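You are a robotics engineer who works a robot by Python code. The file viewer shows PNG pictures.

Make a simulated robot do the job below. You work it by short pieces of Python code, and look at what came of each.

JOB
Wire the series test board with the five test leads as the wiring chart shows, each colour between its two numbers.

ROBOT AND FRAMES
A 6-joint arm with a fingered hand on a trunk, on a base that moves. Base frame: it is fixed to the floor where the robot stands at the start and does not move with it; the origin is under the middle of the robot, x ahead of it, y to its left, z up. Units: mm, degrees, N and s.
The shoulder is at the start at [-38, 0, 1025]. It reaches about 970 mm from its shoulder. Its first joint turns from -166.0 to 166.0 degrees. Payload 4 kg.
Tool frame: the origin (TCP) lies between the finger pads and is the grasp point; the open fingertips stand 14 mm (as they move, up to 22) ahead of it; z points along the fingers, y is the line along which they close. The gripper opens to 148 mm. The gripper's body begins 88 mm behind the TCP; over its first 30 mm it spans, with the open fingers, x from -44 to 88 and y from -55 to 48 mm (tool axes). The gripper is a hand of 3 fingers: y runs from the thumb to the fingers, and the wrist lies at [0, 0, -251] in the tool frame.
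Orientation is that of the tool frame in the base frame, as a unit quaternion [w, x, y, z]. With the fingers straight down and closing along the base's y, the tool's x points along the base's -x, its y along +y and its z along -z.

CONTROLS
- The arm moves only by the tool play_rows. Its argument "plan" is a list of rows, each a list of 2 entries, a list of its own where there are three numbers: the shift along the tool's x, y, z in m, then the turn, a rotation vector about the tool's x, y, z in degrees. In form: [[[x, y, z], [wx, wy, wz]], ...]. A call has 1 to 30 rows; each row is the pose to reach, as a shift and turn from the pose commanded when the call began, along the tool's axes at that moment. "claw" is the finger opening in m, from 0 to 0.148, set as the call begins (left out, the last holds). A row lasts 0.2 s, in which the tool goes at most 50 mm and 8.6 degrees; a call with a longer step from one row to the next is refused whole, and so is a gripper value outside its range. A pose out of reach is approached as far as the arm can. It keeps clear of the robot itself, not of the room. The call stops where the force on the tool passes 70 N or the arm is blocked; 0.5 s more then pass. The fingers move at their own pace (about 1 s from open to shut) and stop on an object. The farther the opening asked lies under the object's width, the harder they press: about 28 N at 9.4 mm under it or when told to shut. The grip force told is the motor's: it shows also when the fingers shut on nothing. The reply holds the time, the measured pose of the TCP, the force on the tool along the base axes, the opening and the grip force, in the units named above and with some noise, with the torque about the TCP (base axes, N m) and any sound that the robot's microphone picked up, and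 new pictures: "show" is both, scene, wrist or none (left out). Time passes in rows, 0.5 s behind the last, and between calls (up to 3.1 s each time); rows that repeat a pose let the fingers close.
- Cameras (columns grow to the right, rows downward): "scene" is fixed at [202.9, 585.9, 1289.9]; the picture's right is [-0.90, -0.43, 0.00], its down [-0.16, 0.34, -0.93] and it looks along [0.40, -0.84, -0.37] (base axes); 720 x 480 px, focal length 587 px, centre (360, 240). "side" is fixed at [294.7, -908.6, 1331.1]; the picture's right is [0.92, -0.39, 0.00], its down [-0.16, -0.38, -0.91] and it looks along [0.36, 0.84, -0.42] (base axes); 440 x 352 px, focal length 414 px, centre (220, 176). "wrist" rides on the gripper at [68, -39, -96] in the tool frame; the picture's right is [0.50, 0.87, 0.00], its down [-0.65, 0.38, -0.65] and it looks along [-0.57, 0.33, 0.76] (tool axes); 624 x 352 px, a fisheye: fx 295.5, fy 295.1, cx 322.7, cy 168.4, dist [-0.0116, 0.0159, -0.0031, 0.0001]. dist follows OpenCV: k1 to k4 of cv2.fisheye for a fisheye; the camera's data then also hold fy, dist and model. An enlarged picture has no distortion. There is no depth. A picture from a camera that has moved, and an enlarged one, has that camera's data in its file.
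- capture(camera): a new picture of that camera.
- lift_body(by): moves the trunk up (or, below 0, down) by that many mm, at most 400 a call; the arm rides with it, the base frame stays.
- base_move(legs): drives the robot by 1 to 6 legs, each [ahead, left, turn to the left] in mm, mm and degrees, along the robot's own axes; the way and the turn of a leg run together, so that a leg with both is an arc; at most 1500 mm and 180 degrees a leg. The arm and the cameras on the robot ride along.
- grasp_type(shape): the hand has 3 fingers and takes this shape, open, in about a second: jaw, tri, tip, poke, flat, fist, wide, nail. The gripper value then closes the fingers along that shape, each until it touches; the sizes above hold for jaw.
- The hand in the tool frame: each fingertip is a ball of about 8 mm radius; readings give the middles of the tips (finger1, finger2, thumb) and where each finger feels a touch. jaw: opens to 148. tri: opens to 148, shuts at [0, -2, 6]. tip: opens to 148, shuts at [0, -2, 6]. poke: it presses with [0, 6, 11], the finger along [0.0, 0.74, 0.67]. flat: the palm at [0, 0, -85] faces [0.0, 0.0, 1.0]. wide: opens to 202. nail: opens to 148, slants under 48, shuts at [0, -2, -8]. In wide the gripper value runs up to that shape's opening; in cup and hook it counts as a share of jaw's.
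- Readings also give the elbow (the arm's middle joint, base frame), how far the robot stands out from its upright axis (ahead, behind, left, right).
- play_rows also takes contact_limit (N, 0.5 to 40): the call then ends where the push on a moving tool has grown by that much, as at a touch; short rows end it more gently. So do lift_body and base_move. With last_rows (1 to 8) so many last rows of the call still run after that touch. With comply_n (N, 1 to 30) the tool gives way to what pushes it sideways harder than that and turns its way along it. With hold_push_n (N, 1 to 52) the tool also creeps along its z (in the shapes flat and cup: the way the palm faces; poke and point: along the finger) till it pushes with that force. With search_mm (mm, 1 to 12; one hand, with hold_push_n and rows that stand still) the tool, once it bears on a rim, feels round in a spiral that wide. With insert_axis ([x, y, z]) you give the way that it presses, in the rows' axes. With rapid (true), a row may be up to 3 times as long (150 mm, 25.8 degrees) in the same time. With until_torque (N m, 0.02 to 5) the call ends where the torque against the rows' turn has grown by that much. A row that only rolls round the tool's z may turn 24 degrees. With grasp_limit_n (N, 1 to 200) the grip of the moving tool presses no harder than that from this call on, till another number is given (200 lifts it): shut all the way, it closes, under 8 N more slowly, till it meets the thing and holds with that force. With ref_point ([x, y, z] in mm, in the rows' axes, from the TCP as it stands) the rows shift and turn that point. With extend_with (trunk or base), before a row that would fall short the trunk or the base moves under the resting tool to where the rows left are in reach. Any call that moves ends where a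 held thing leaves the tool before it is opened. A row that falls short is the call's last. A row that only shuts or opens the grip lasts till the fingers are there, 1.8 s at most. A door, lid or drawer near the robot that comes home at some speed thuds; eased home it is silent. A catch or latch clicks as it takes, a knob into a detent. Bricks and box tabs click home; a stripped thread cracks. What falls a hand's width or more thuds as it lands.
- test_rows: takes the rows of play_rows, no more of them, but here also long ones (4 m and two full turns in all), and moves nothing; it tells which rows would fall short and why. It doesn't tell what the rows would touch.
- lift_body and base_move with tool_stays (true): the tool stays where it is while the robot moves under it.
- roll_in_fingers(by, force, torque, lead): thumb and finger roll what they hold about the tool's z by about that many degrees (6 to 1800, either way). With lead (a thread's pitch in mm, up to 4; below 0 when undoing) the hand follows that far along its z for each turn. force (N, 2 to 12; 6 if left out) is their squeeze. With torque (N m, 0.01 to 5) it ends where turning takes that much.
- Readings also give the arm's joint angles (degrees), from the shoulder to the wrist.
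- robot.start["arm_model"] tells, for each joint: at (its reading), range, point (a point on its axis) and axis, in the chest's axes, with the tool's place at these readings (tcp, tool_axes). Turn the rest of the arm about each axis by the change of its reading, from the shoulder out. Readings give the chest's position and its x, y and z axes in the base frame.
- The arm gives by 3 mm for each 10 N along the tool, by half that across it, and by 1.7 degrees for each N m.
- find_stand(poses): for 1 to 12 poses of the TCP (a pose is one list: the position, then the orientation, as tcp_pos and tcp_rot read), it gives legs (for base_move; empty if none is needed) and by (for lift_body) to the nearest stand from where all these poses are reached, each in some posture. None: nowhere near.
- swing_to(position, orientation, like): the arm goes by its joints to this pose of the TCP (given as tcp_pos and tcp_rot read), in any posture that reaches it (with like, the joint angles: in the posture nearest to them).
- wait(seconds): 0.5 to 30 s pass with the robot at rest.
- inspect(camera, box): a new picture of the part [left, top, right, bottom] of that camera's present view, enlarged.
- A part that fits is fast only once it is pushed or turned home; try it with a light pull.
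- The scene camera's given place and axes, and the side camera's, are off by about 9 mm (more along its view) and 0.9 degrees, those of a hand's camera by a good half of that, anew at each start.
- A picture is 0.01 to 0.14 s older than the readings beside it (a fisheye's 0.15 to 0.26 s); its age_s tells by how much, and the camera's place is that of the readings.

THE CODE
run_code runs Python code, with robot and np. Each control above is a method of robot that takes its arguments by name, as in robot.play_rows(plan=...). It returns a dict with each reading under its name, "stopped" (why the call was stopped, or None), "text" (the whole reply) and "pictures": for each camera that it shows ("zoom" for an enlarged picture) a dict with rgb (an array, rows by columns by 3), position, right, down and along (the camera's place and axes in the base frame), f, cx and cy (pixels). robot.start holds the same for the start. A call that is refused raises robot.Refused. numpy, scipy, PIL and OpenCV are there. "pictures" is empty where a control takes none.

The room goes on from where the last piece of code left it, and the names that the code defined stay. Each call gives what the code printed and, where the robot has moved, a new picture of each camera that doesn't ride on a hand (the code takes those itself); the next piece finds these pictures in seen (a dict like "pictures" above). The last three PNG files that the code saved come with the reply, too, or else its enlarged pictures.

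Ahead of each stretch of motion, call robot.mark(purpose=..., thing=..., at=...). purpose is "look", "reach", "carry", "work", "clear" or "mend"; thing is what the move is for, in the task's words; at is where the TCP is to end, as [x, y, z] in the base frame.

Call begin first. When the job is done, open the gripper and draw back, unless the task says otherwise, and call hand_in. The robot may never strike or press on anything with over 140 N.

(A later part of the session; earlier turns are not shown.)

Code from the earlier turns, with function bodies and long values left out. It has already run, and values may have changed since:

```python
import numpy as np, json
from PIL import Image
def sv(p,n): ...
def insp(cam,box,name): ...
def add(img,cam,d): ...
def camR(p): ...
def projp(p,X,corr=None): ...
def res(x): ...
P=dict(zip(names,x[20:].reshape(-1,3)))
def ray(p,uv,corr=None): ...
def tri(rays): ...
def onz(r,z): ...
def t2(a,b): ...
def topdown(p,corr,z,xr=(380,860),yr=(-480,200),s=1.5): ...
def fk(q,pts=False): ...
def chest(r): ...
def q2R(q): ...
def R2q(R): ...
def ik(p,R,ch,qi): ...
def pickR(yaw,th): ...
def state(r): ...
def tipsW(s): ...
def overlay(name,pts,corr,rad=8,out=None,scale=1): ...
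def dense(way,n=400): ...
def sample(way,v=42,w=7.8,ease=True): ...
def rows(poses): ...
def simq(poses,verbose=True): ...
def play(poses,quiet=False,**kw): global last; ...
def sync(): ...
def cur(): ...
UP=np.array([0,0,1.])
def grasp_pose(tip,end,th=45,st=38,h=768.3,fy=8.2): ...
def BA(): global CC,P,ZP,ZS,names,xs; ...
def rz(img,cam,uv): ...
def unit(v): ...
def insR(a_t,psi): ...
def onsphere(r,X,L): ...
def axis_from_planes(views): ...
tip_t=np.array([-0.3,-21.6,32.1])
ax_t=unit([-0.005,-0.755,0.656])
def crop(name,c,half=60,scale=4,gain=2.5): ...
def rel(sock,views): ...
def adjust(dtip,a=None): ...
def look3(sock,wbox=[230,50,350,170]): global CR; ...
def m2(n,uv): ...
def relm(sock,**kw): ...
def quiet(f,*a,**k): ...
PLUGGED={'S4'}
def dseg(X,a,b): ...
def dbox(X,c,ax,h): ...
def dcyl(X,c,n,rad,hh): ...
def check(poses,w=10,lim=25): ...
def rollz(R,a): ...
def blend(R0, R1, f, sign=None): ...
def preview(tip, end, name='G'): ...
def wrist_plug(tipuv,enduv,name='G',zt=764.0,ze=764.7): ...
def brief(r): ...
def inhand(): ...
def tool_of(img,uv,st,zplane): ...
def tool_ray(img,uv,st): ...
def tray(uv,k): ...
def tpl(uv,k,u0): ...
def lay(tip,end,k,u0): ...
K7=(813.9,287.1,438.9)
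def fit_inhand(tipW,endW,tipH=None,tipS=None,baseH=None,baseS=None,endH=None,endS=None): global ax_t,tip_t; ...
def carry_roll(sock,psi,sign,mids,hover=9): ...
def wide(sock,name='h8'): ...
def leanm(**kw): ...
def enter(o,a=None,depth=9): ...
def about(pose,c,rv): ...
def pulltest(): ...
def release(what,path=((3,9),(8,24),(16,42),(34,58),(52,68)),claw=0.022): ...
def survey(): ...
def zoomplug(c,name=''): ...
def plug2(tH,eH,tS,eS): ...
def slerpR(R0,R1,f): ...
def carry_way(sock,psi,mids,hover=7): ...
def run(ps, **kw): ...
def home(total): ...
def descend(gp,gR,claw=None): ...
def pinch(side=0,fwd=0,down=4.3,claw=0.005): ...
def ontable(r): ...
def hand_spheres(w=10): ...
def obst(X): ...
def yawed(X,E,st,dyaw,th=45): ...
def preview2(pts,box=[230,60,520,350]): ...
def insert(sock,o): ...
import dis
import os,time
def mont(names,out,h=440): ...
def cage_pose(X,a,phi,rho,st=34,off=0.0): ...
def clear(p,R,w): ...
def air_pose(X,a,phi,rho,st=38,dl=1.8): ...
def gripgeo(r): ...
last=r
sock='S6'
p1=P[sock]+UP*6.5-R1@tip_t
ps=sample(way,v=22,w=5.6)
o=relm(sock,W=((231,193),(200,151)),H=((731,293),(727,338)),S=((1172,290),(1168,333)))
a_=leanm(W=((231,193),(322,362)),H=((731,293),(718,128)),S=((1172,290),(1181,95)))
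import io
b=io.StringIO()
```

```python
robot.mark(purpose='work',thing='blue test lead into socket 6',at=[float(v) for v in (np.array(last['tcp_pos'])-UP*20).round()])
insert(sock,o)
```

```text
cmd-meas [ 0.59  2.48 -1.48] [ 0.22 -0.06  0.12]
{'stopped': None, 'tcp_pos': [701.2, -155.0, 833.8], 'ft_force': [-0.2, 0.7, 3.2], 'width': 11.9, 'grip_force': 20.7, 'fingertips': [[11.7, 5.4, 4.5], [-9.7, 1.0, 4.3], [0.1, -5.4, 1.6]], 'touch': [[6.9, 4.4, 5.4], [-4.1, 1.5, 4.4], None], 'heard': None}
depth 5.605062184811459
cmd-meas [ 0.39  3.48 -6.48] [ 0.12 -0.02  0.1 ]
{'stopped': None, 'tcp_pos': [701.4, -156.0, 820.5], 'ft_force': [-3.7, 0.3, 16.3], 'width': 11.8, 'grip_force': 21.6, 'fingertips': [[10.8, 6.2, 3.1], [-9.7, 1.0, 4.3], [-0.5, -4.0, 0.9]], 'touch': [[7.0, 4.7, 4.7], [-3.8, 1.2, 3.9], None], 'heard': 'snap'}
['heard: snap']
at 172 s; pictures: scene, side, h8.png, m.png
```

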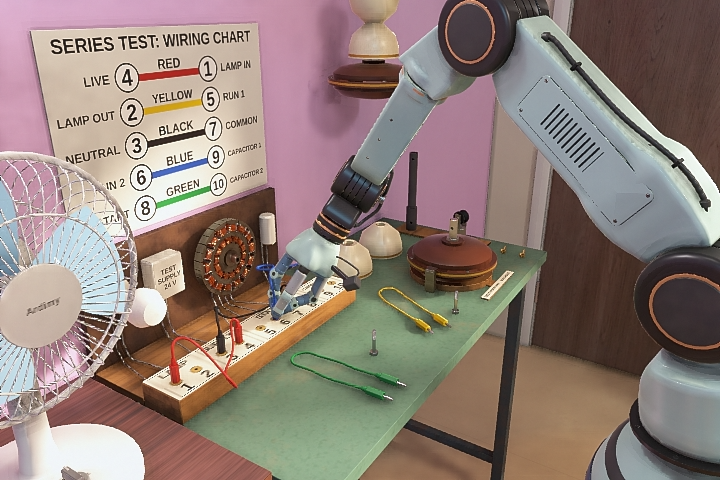

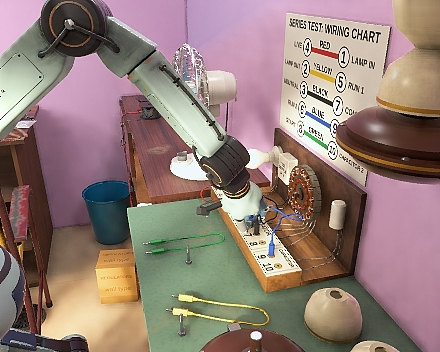

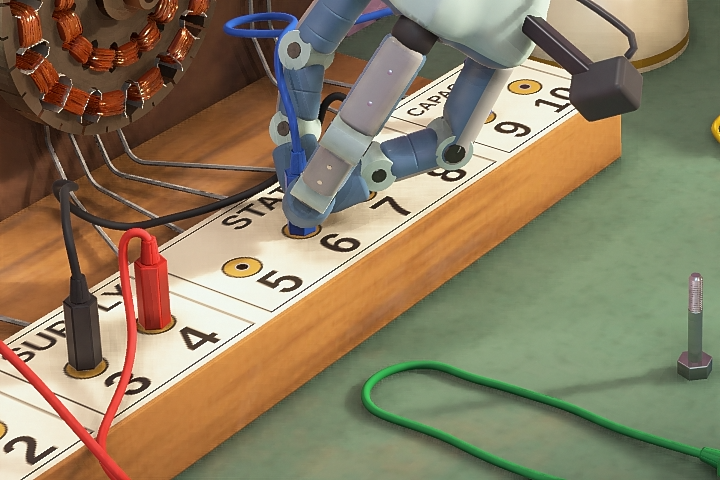

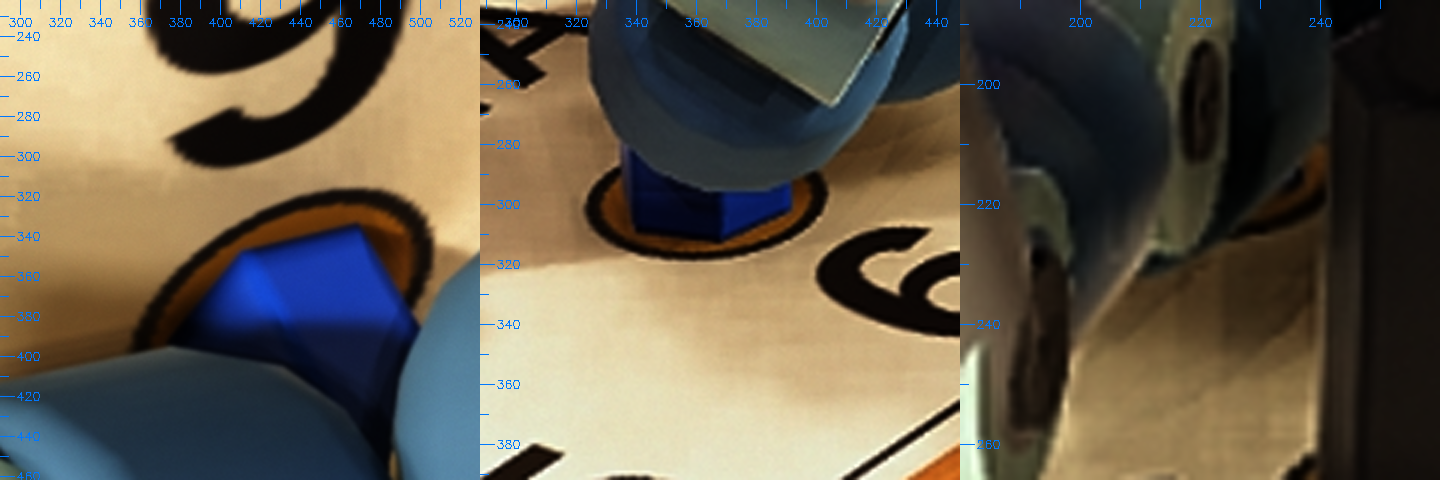

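```python
p,R=cur(); pm=np.array(last['tcp_pos'])
hz=unit(np.r_[R[:2,2],0])
for path in (((3,9),(8,24),(16,42),(34,58),(52,68)),):
    for b_,u_ in ((0,0),)+path: print(b_,u_,clear(pm-hz*b_+UP*u_,R,20)[0])
pulltest()
release('blue test lead in socket 6',claw=0.020)
PLUGGED.add('S6')
survey()
```

```text
0 0 {'strip': -4.8, 'plugS7': 2.0}
3 9 {'strip': 4.2, 'plugS7': 2.2}
8 24 {'strip': 19.2, 'plugS7': 3.5}
16 42 {'plugS7': 9.4}
34 58 {}
52 68 {}
cmd-meas [-0.01  2.88 -0.82] [ 0.23 -0.33  0.18]
pull [-0.41, -1.51, 0.73] [701.8, -155.4, 823.9]
cmd-meas [-0.74  1.55 -0.12] [ 0.26 -0.35  0.14]
{'stopped': None, 'tcp_pos': [662.7, -187.5, 891.2], 'ft_force': [0.6, 0.2, 0.5], 'width': 21.0, 'grip_force': 0.1, 'fingertips': [[15.6, 8.7, 5.7], [-16.6, 8.2, 6.2], [-0.1, -17.9, 5.6]], 'touch': None, 'heard': None}
at 174 s; pictures: scene, side, h11.png, s11.png
```

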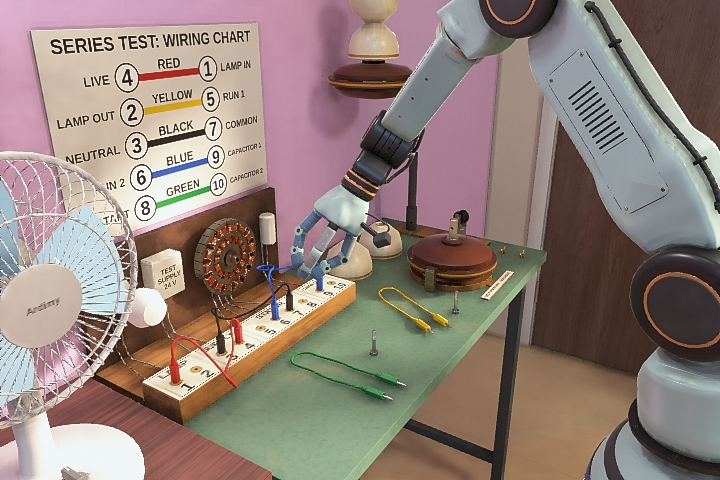

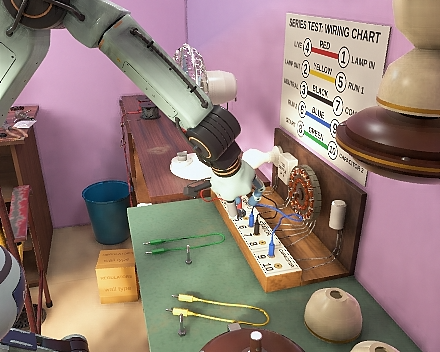

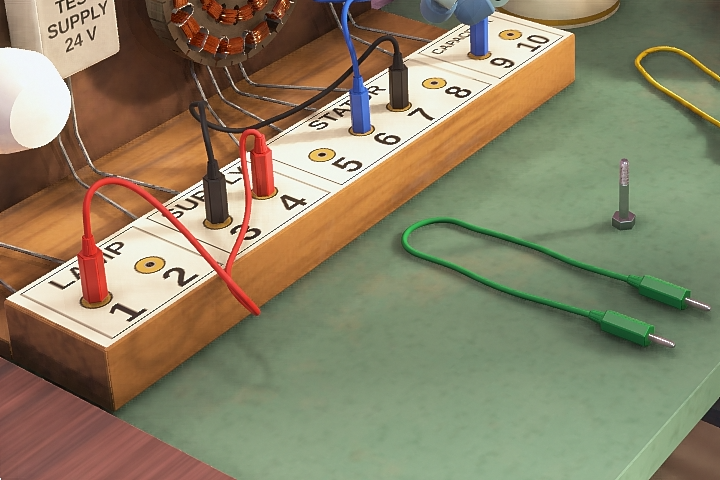

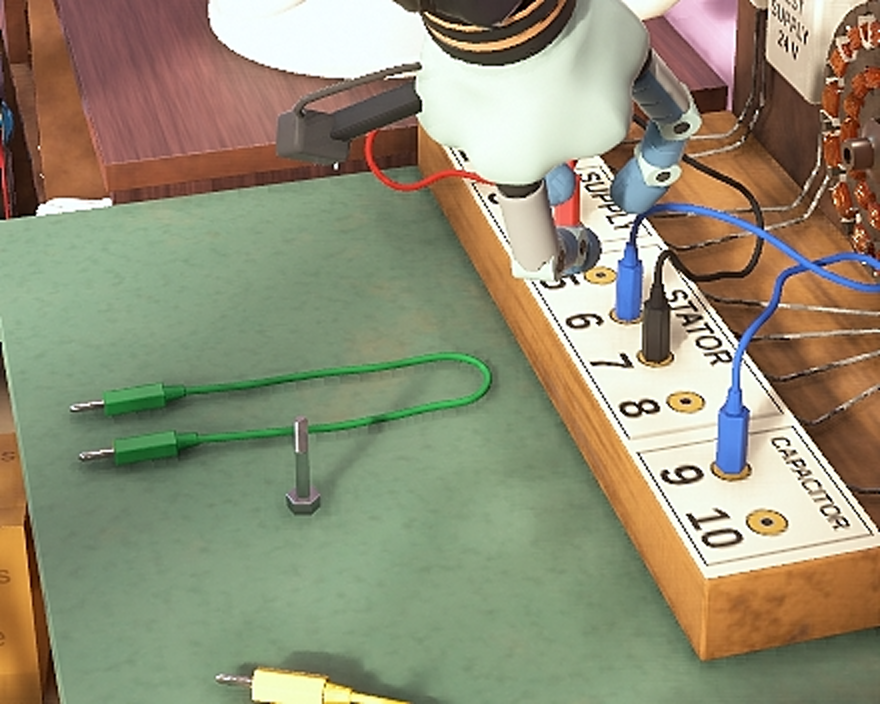

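```python
zoomplug(np.array([482,-95,764.]))
```

```text
at 174 s; pictures: H.png, S.png
```

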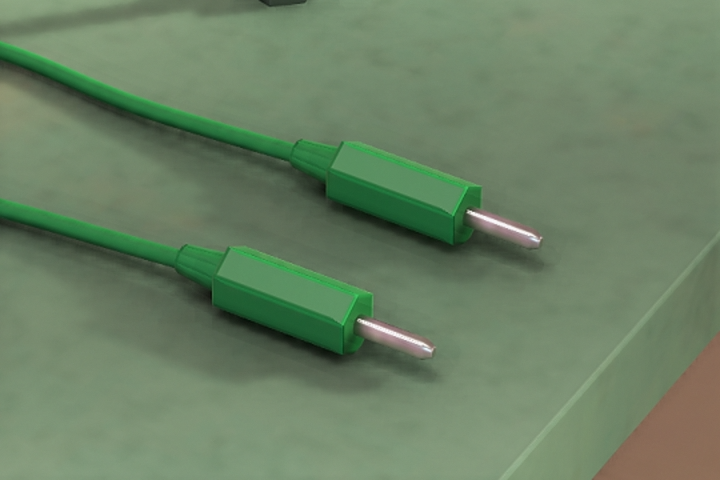

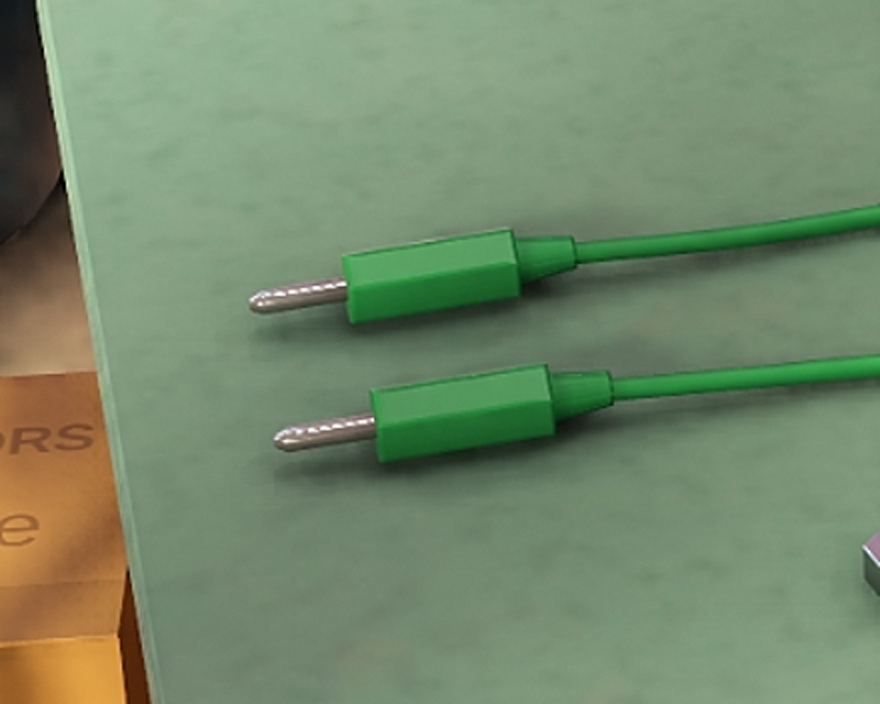

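```python
XA,EA=plug2((436,352),(179,258),(249,302),(576,251))
X,E=plug2((543,242),(293,152),(274,440),(613,388))
for dy in (0,6,8,10,12,-8):
    gp,gR=yawed(X,E,38,dy)
    print(dy,gp,clear(gp,gR,21)[0],clear(gp+UP*25,gR,21)[0])
```

```text
tip [456.37 -69.43 764.25] [0.3, 0.3] end [510.58 -75.33 763.98] [0.0, 0.0] len 54.5 yaw 173.8
tip [ 450.84 -109.12  764.19] [0.3, 0.3] end [ 505.01 -115.8   763.94] [0.1, 0.1] len 54.6 yaw 173.0
0 [ 487.71 -113.67  777.33] {'table': -3.5, 'bolt1': -0.5} {'table': 21.5, 'bolt1': 3.1}
6 [ 487.71 -113.76  777.33] {'table': -3.5, 'bolt1': 2.4} {'table': 21.5, 'bolt1': 5.5}
8 [ 487.71 -113.79  777.33] {'table': -3.5, 'bolt1': 3.9} {'table': 21.5, 'bolt1': 6.8}
10 [ 487.71 -113.82  777.33] {'table': -3.5, 'bolt1': 5.5} {'table': 21.5, 'bolt1': 8.2}
12 [ 487.71 -113.85  777.33] {'table': -3.5, 'bolt1': 7.3} {'table': 21.5, 'bolt1': 9.8}
-8 [ 487.73 -113.55  777.33] {'table': -3.5, 'bolt1': -5.2} {'table': 21.5, 'bolt1': 3.9}
at 174 s; pictures: none, as the robot has not moved
```

```python
gp,gR=yawed(X,E,37.5,10)
p,R=cur()
way=[(p,R),(np.array([590,-140,892.]),slerpR(R,gR,0.42)),(np.array([510,-98,858.]),slerpR(R,gR,0.85)),(gp+np.array([-3,8,42]),gR),(gp+np.array([-1,3,16]),gR)]
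ps=sample(way,v=32,w=7.4); print(len(ps))
check(ps,21,40)
for q_ in ps[-6:]: print(q_[0],clear(*q_,21)[0])
```

```text
15
n 15 qmin [   3.   18.   89.   -4.   42. -109.    0.] qmax [ 25.  42. 104.  51.  85.  -5.   0.] step [ 3.  5.  2. 10.  5. 15.  0.] 
 qend [ 4.3 42.2 89.2 -4.5 82.6 -5.   0. ]
{'bolt1': (8.6, 'finger', 14)}
[ 526.96 -101.43  869.66] {}
[512.49 -98.09 859.83] {}
[498.5  -99.39 848.2 ] {}
[ 485.51 -103.94  828.04] {}
[ 484.91 -108.74  803.9 ] {'table': 23.1, 'bolt1': 13.5}
[ 486.21 -110.76  793.33] {'table': 12.5, 'bolt1': 8.6}
at 174 s; pictures: none, as the robot has not moved
```

```python
robot.mark(purpose='reach',thing='first plug of the green test lead',at=[float(v) for v in gp.round()])
r=play(ps+[ps[-1]],claw=0.021,quiet=True); brief(r)
a=unit(X-E)
preview2([X,X-a*16,X-a*44,E,np.array([534.65,-175.65,804])],box=[200,40,520,350])
zoomplug(np.array([510,-140,785.]))
```

```text
cmd-meas [-0.59  1.84 -0.87] [-0.09 -0.52  0.38]
{'stopped': None, 'tcp_pos': [486.8, -112.6, 794.2], 'ft_force': [0.1, 1.0, -0.1], 'width': 21.0, 'grip_force': 0.1, 'fingertips': [[15.6, 8.7, 5.7], [-16.6, 8.2, 6.2], [-0.1, -17.9, 5.6]], 'touch': None, 'heard': None}
at 178 s; pictures: scene, side, G.png, H.png, S.png
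```

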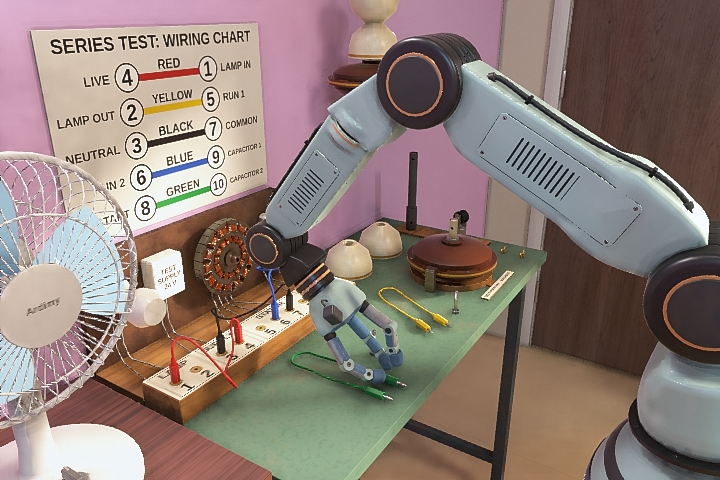

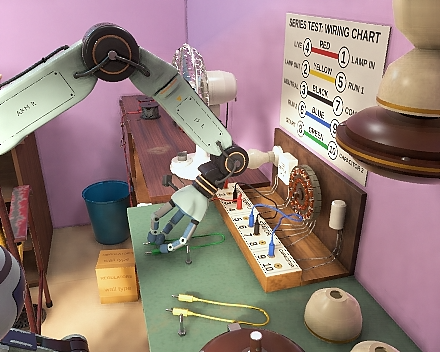

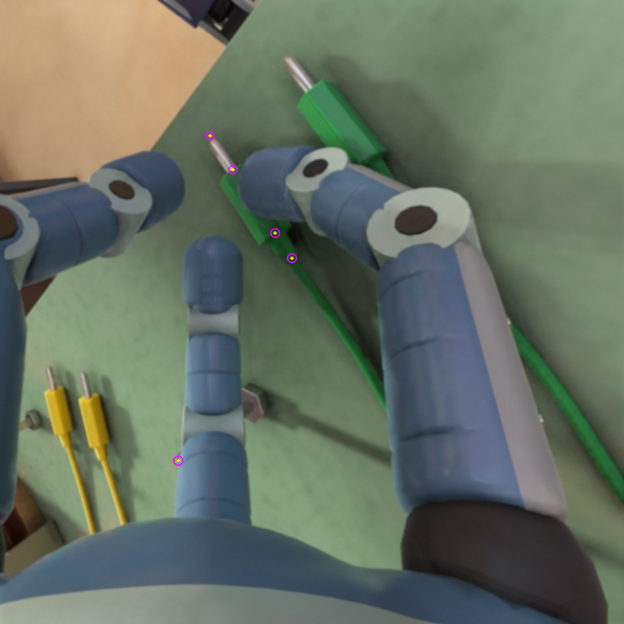

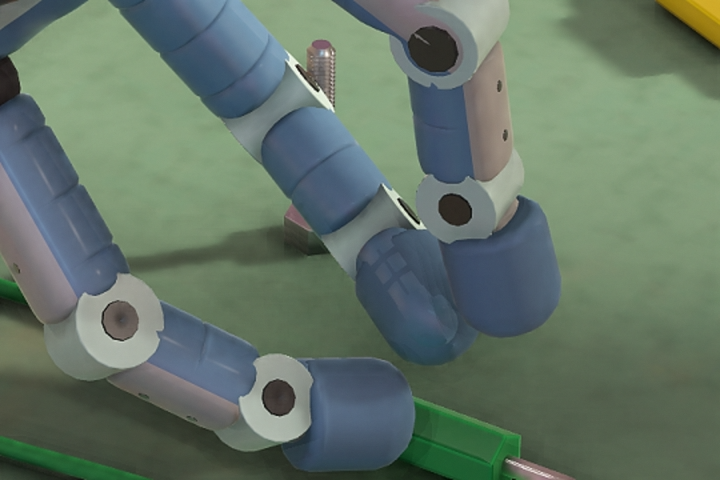

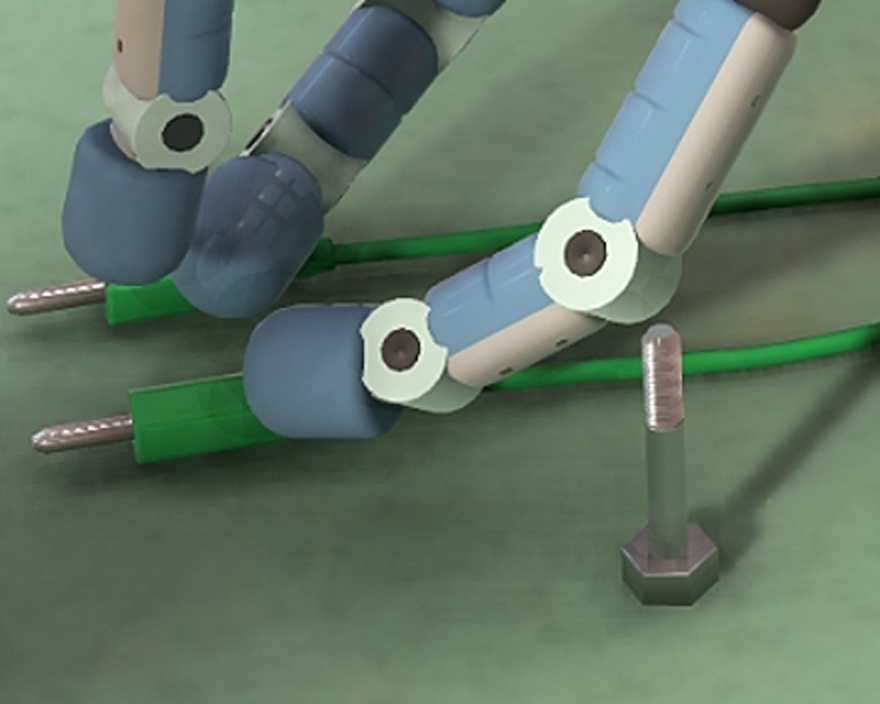

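```python
K,B=plug2((308,78),(321,44),(585,252),(661,332))
pm=np.array(r['tcp_pos']); Rm=q2R(r['tcp_rot'])
print('disc in tool',Rm.T@(K-pm))
ctr=K-Rm@np.array([-0.5,-0.866,0])*8.5
print('knuckle centre',ctr,Rm.T@(ctr-pm),'horizontal distance to bolt axis',np.linalg.norm((ctr-B)[:2]), 'at grasp',np.linalg.norm((ctr+gp-pm-B)[:2]))
```

```text
tip [ 529.02 -156.48  808.36] [0.3, 0.3] end [ 534.65 -175.87  804.42] [0.1, 0.1] len 20.6 yaw 106.2
disc in tool [-45.71  18.   -38.67]
knuckle centre [ 533.98 -151.99  803.12] [-41.46  25.36 -38.67] horizontal distance to bolt axis 23.888828211942887 at grasp 22.72321155219235
at 178 s; pictures: none, as the robot has not moved
```

```python
r=descend(gp+np.array([-0.5,1.7,0]),gR)
ontable(r)
preview2([X,X-a*16,X-a*44,E],box=[230,30,430,230])
print(gR.T@(np.array(r['tcp_pos'])-gp))
```

```text
cmd-meas [-0.15  0.09 -0.27] [0. 0. 0.]
{'stopped': "stopped in row 7: the force on the tool changed by as much as was asked; the commanded pose now lies on the row's line, as far along as the tool got", 'tcp_pos': [488.0, -113.6, 779.0], 'ft_force': [0.3, -0.6, 1.1], 'width': 20.7, 'grip_force': 0.0, 'fingertips': [[15.9, 7.9, 4.9], [-16.0, 8.8, 4.8], [-0.1, -17.9, 5.6]], 'touch': [[12.0, 11.9, 15.1], [-11.6, 11.9, 14.4], None], 'heard': None}
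[ 0.12 -0.61 -1.74]
at 180 s; pictures: scene, side, w7.png, G.png
```

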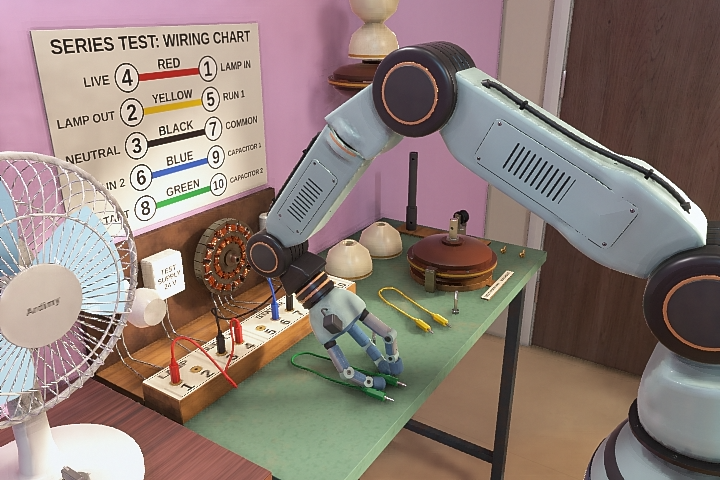

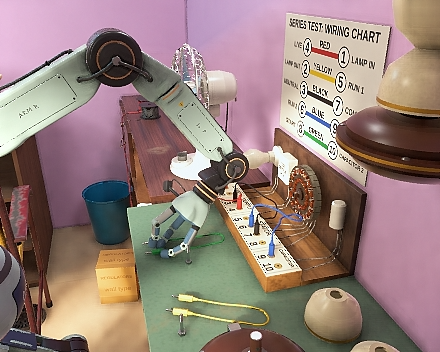

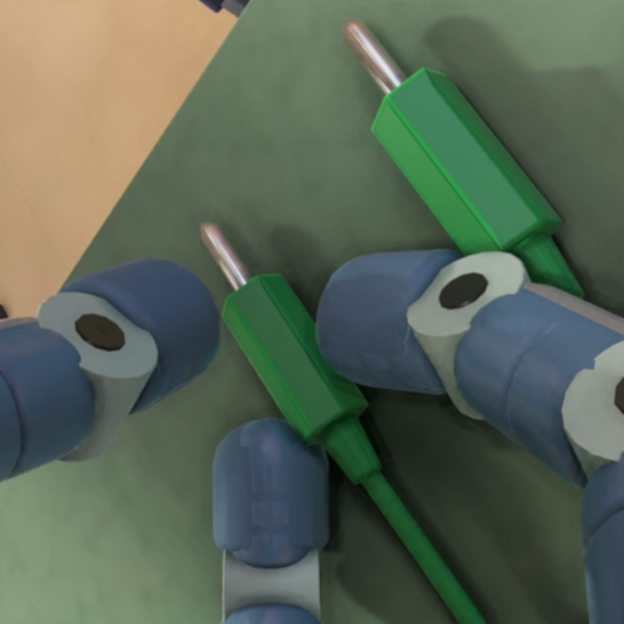

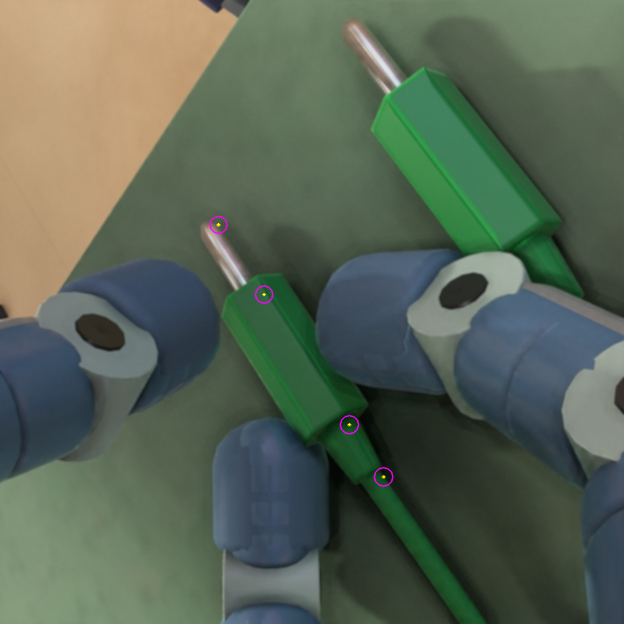

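```python
print(lay((206,224),(372,476),K7,-13.5))
print(cur()[0],r['tcp_pos'])
```

```text
len 54.7  station 38.0  lateral -0.99  yaw 9.1
(np.float64(38.0437103865872), np.float64(-0.9946915800128995), np.float64(9.082127191403098))
[ 487.85 -113.51  778.73] [488.0, -113.6, 779.0]
at 180 s; pictures: none, as the robot has not moved
```

```python
pinch(side=-0.6)
inhand()
```

```text
cmd-meas [ 0.68 -0.31 -1.17] [0.03 0.03 0.08]
[487.2, -113.8, 777.6] [2.5, 0.1, 6.9]
cmd-meas [ 0.68  0.49 -0.57] [-0.04 -0.04  0.11]
{'stopped': None, 'tcp_pos': [487.2, -114.6, 780.3], 'ft_force': [0.2, 0.5, -0.7], 'width': 11.2, 'grip_force': 18.6, 'fingertips': [[9.8, 1.8, 3.9], [-9.2, 2.0, 4.4], [0.2, -4.4, 2.0]], 'touch': [[5.1, 2.6, 8.8], [-5.1, 2.1, 6.2], None], 'heard': None}
cmd-meas [0.58 0.29 1.43] [-0.11  0.1  -0.04]
{'stopped': None, 'tcp_pos': [487.3, -114.4, 803.3], 'ft_force': [0.1, -0.8, -0.8], 'width': 10.8, 'grip_force': 22.5, 'fingertips': [[9.8, 1.8, 3.9], [-9.2, 2.0, 4.4], [-0.4, -3.8, 1.5]], 'touch': [[5.4, 3.6, 7.8], [-5.1, 1.9, 5.9], None], 'heard': None}
at 183 s; pictures: scene, side, W.png, H.png, S.png
```

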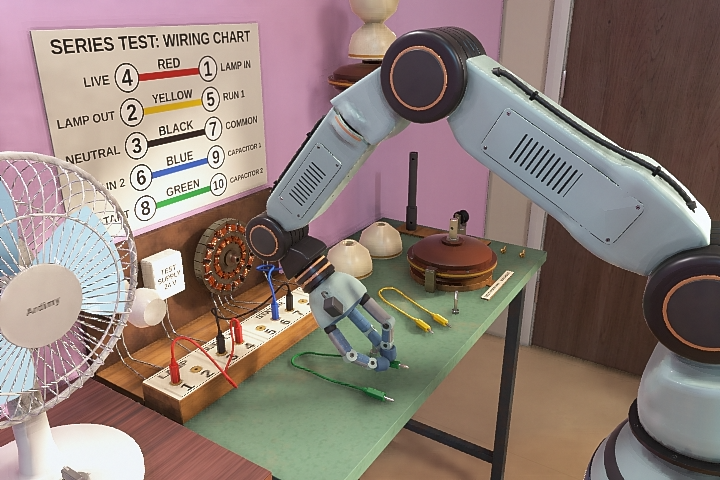

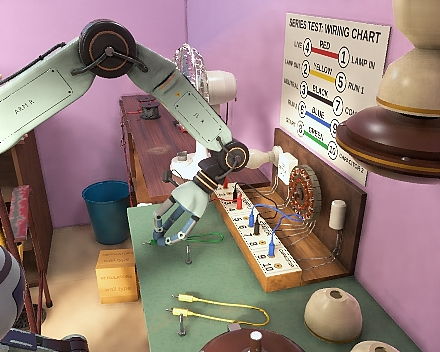

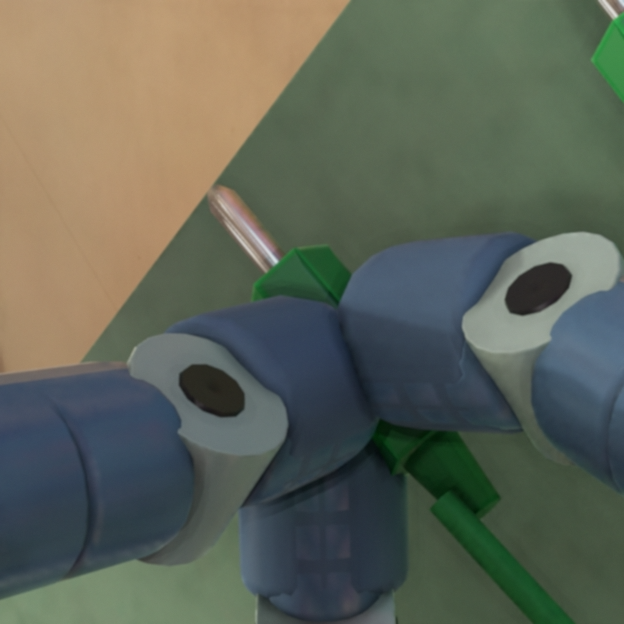

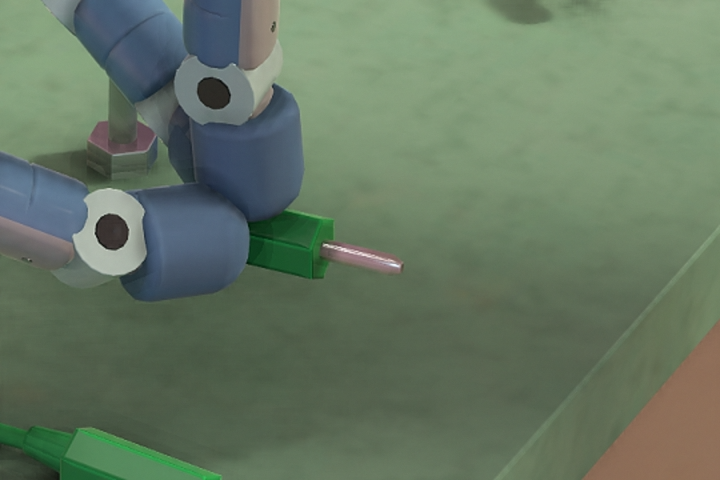

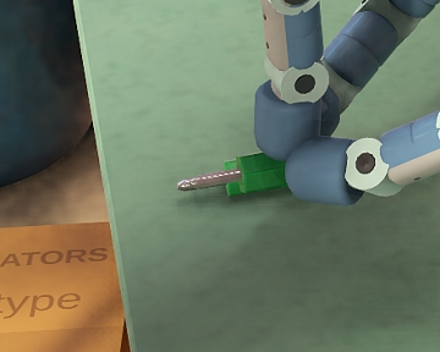

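```python
fit_inhand((214,189),(443,503),tipH=(404,267),baseH=(325,249),tipS=(177,187),baseS=(240,177))
fit_inhand((214,189),(476,505),tipH=(404,267),baseH=(325,249),tipS=(177,187),baseS=(240,177))
gripgeo(last)
inhand()
Image.open('S.png').resize((1320,1056),Image.BICUBIC).crop((400,300,1320,800)).save('S2.png')
```

```text
tip [ -0.15 -21.93  35.74] axis [ 0.05 -0.66  0.75] phi 41.6 station 40.2 dw [1.56 3.07 0.35] rms 2.89
tip [  0.88 -21.94  33.43] axis [ 0.05 -0.72  0.69] phi 46.2 station 38.3 dw [ 0.01  2.05 -0.88] rms 2.45
tip lat 10.7 up 4.9 station 37.1
tip lat -8.3 up 4.4 station 37.8
tip lat 0.4 up 10.5 station 35.2
touch lat 6.3 up 0.9 station 35.9
touch lat -4.2 up 3.4 station 36.5
at 183 s; pictures: H.png, S.png, S2.png
```

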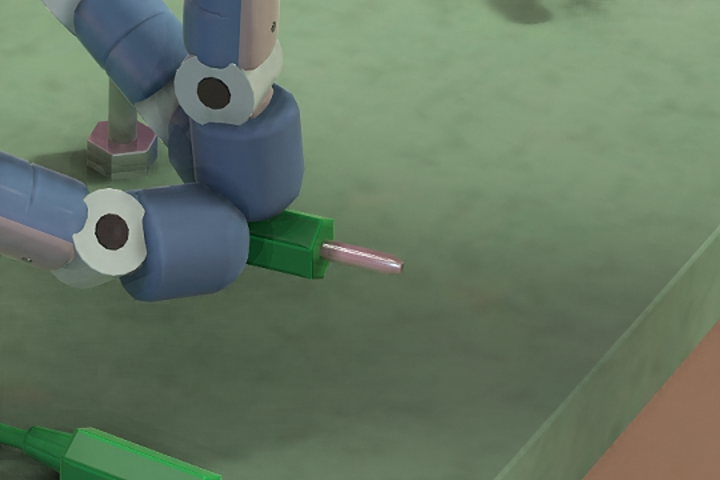

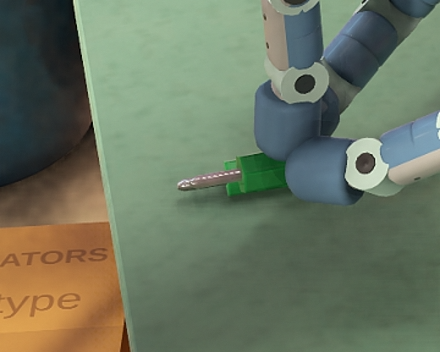

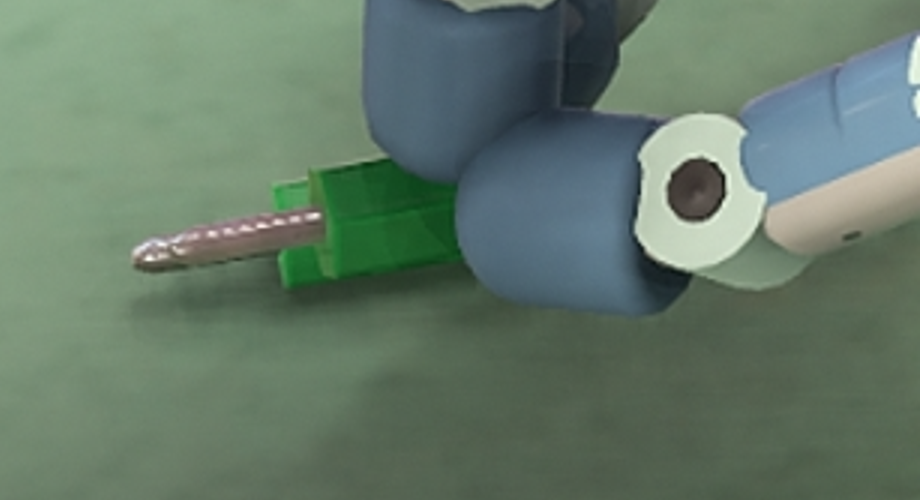

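```python
inhand()
fs=sorted([f for f in os.listdir('.') if f.endswith('.png')],key=os.path.getmtime); print(fs[-5:])
z=robot.inspect(camera='wrist',box=[230,60,520,350])['pictures']['zoom']; Image.fromarray(z['rgb']).save('o1.png')
z=robot.inspect(camera='wrist',box=[270,90,400,220])['pictures']['zoom']; Image.fromarray(z['rgb']).save('o2.png')
z=robot.inspect(camera='side',box=[130,200,230,280])['pictures']['zoom']; Image.fromarray(z['rgb']).resize((880,704),Image.BICUBIC).save('o3.png')
```

```text
['G.png', 'S2.png', 'W.png', 'H.png', 'S.png']
at 183 s; pictures: o1.png, o2.png, o3.png
```

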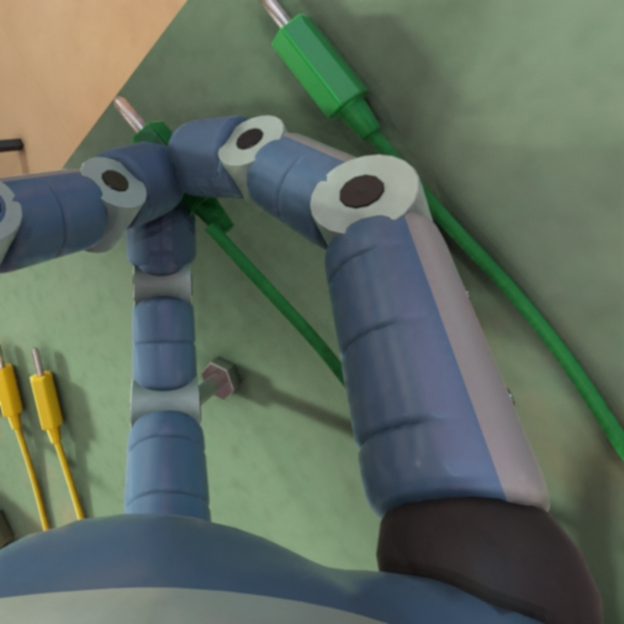

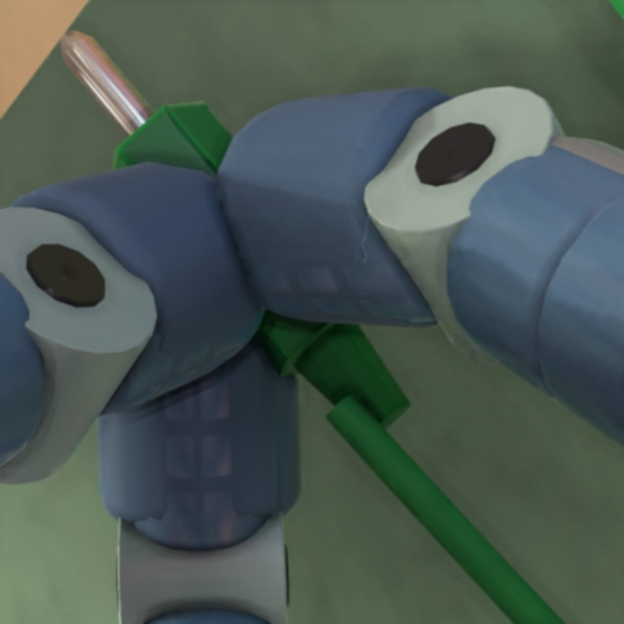

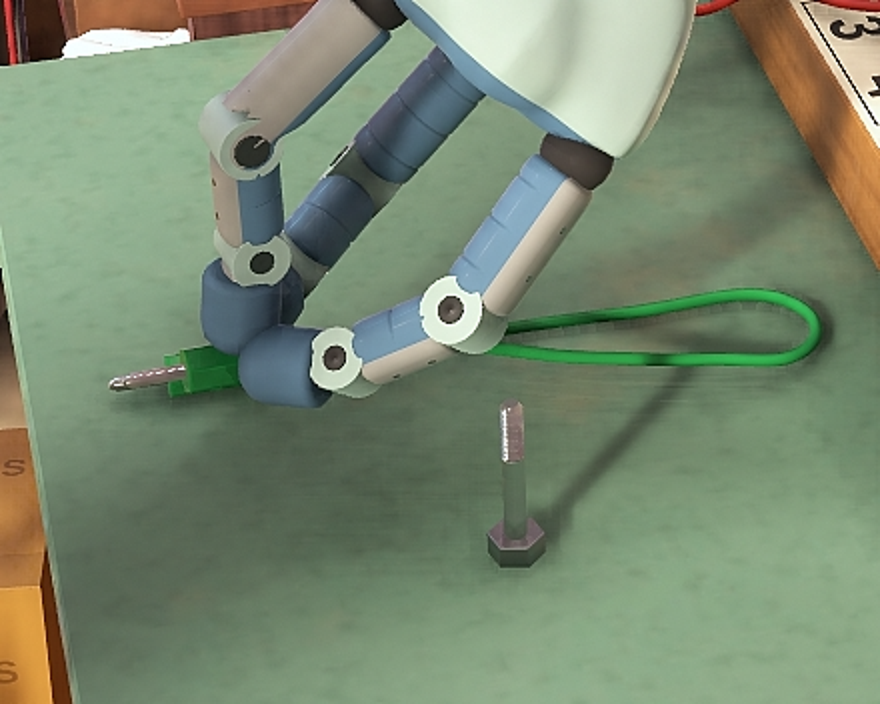

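```python
fit_inhand((214,189),(475,507),tipH=(404,267),baseH=(325,249),tipS=(177,187),baseS=(240,177))
sock='S8'
for psi in (-25,5,12,18,25,32,40):
    R1=insR(ax_t,psi); p1=P[sock]+UP*6.5-R1@tip_t
    print(psi,clear(p1-UP*22.5,R1,4)[0],clear(p1-UP*22.5,R1,20)[0])
    check([(p1,R1),(p1-UP*22.5,R1)],4,-50)
```

```text
tip [  0.94 -21.94  33.3 ] axis [ 0.05 -0.72  0.69] phi 46.2 station 38.2 dw [-0.08  2.01 -0.98] rms 2.45
-25 {'strip': 0.0, 'plugS9': 23.5, 'plugS7': -4.4, 'plugS6': 21.9} {'strip': -5.7, 'plugS9': 17.4, 'plugS7': -8.5, 'plugS6': 20.3}
n 2 qmin [ 11.  24. 119.  23. -23. -17.   0.] qmax [ 11.  27. 119.  26. -21. -14.   0.] step [0. 3. 0. 3. 3. 3. 0.] 
 qend [ 11.   27.3 118.7  22.9 -23.4 -13.9   0. ]
{}
5 {'strip': 0.0, 'plugS9': 12.2, 'plugS7': 8.2} {'strip': -5.7, 'plugS9': 9.4, 'plugS7': 2.0}
n 2 qmin [ 24.  26. 116. -57. -30.  28.   0.] qmax [ 24.  29. 116. -53. -28.  32.   0.] step [0. 3. 0. 4. 1. 5. 0.] 
 qend [ 23.8  29.  116.3 -52.9 -29.6  27.5   0. ]
{}
12 {'strip': 0.0, 'plugS9': 10.8, 'plugS7': 9.9} {'strip': -5.7, 'plugS9': 8.9, 'plugS7': 3.5}
n 2 qmin [  26.   27.  114.  110.   32. -147.    0.] qmax [  27.   30.  114.  114.   33. -142.    0.] step [0. 3. 0. 4. 1. 5. 0.] 
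 qend [  26.3   30.2  113.7  114.    33.1 -146.9    0. ]
{}
18 {'strip': 0.0, 'plugS9': 10.4, 'plugS7': 11.3} {'strip': -5.7, 'plugS9': 9.3, 'plugS7': 5.0}
n 2 qmin [  28.   29.  111.  100.   36. -143.    0.] qmax [  28.   32.  111.  104.   36. -139.    0.] step [0. 3. 0. 4. 0. 4. 0.] 
 qend [  28.1   31.5  110.9  104.1   36.4 -143.1    0. ]
{}
25 {'strip': 0.0, 'plugS9': 10.8, 'plugS7': 12.8} {'strip': -5.7, 'plugS9': 10.8, 'plugS7': 6.6}
n 2 qmin [  30.   31.  107.  271.  -41. -320.    0.] qmax [  30.   33.  107.  274.  -41. -316.    0.] step [0. 3. 0. 3. 0. 4. 0.] 
 qend [  29.9   33.2  107.2  274.1  -40.6 -319.8    0. ]
{}
32 {'strip': 0.0, 'plugS9': 12.2, 'plugS7': 14.2} {'strip': -5.7, 'plugS9': 13.3, 'plugS7': 8.4}
n 2 qmin [  31.   33.  103.  263.  -46. -317.    0.] qmax [  32.   35.  103.  265.  -45. -314.    0.] step [0. 3. 0. 3. 0. 3. 0.] 
 qend [  31.3   35.2  102.9  265.3  -45.2 -317.4    0. ]
{}
40 {'strip': 0.0, 'plugS9': 14.7, 'plugS7': 15.6} {'strip': -5.7, 'plugS9': 16.4, 'plugS7': 10.7}
n 2 qmin [  32.   35.   97.   75.   51. -135.    0.] qmax [  33.   38.   97.   77.   51. -133.    0.] step [0. 2. 0. 2. 1. 3. 0.] 
 qend [  32.5   37.8   97.2   76.6   50.7 -135.5    0. ]
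{}
at 183 s; pictures: none, as the robot has not moved
```

```python
psi=32
R1=insR(ax_t,psi); p1=P[sock]+UP*6.5-R1@tip_t
p,R=cur()
way=[(p,R),(p+np.array([0,7,28]),slerpR(R,R1,0.04)),(np.array([535,-102,872.]),slerpR(R,R1,0.3)),(np.array([612,-130,895.]),slerpR(R,R1,0.62)),(np.array([670,-200,882.]),slerpR(R,R1,0.92)),(p1+UP*20+np.array([-3,-1,0]),R1),(p1,R1)]
ps=sample(way,v=26,w=6); print(len(ps),p1)
check(ps,6,30)
```

```text
19 [ 689.34 -226.45  844.47]
n 19 qmin [   4.   16.   90.   -4.   36. -134.    0.] qmax [ 32.  39. 108.  83.  84.  -6.   0.] step [ 3.  5.  4. 12.  4. 15.  0.] 
 qend [  31.6   32.6  103.    82.7   45.6 -134.     0. ]
{'strip': (21.8, 'finger', 18), 'bolt1': (23.8, 'finger', 0), 'plugS9': (23.3, 'finger', 18), 'plugS7': (17.1, 'finger', 18)}
at 183 s; pictures: none, as the robot has not moved
```

```python
robot.mark(purpose='carry',thing='first plug of the green test lead, to socket 8',at=[float(v) for v in p1.round()])
run(ps+[ps[-1]])
wide(sock)
try: look3(sock)
except Exception as e_: print(e_)
```

```text
cmd-meas [1.44 1.05 0.77] [0.12 0.07 0.04]
{'stopped': None, 'tcp_pos': [687.9, -227.5, 843.7], 'ft_force': [-0.3, -0.1, -0.3], 'width': 10.6, 'grip_force': 22.0, 'fingertips': [[10.5, 2.2, 2.7], [-9.2, 2.0, 4.4], [0.2, -4.5, 0.6]], 'touch': [[5.7, 3.0, 7.8], None, None], 'heard': None}
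at 188 s; pictures: scene, side, h8.png, m.png
```

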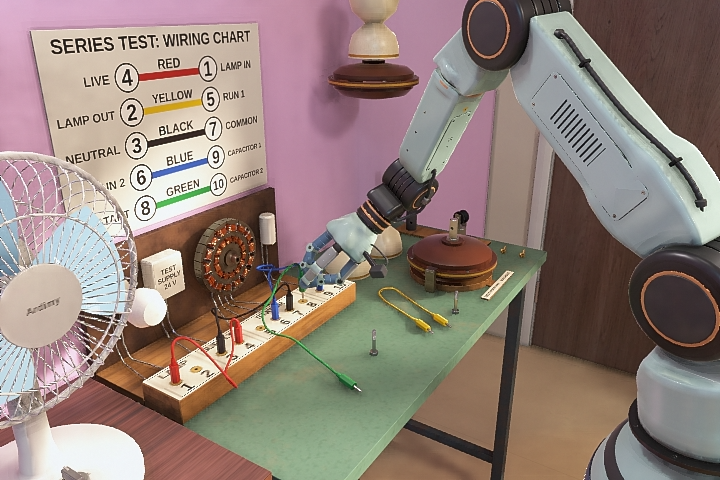

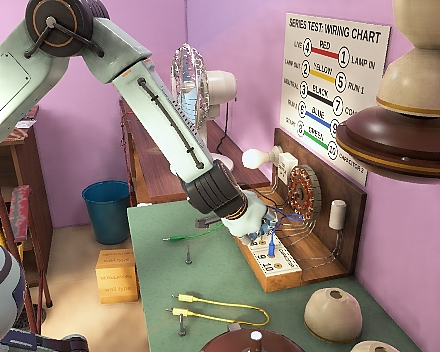

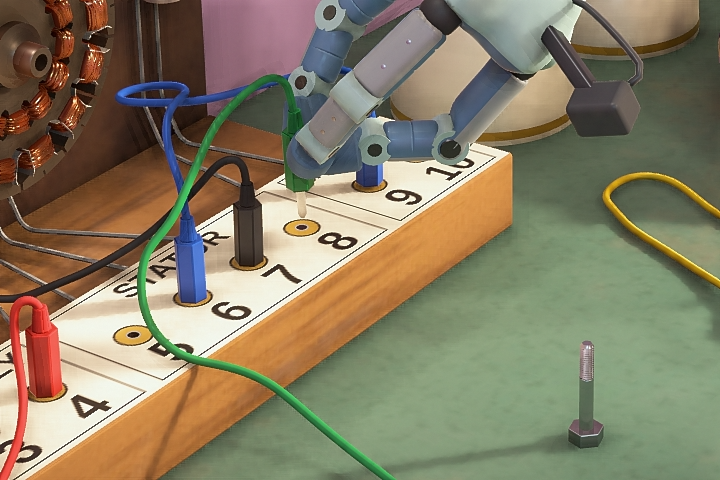

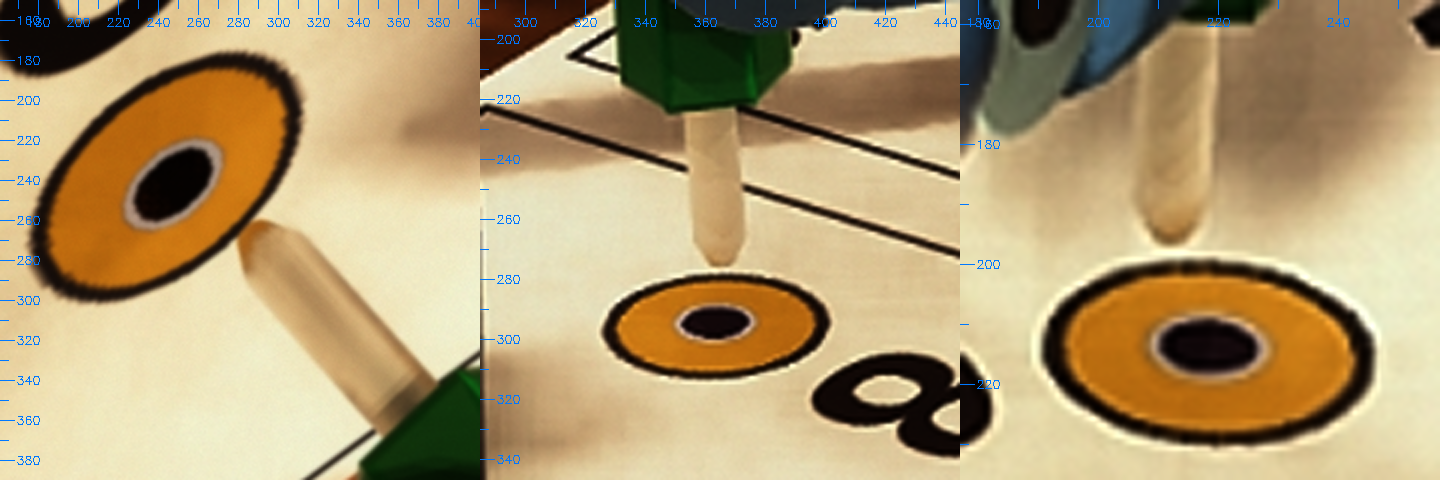

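```python
o=relm(sock,W=((250,229),(173,184)),H=((721,264),(715,322)),S=((1169,242),(1207,346)))
a_=leanm(W=((250,229),(405,407)),H=((721,264),(711,110)),S=((1169,242),(1179,28)))
print(o,a_)
```

```text
offset (array([-1.67,  1.56,  6.01]), [0.1, 0.0, 0.1])
axis [-0.01 -0.03 -1.  ] [1.24 1.21 0.  ]
[-1.67  1.56  6.01] [-0.01 -0.03 -1.  ]
at 188 s; pictures: none, as the robot has not moved
```

```python
tgt=adjust([-o[0],-o[1],3-o[2]],a_)
r=play(sample([cur(),tgt],v=4,w=2.2,ease=False)+[tgt],quiet=True); brief(r)
look3(sock)
```

```text
cmd-meas [ 0.89  0.54 -0.37] [-0.1   0.11  0.11]
{'stopped': None, 'tcp_pos': [689.7, -229.7, 841.6], 'ft_force': [0.8, -0.9, 1.1], 'width': 10.6, 'grip_force': 21.8, 'fingertips': [[10.5, 2.2, 2.7], [-9.2, 2.0, 4.4], [0.2, -4.5, 0.6]], 'touch': [[5.4, 3.6, 7.9], None, None], 'heard': None}
at 189 s; pictures: scene, side, m.png
```

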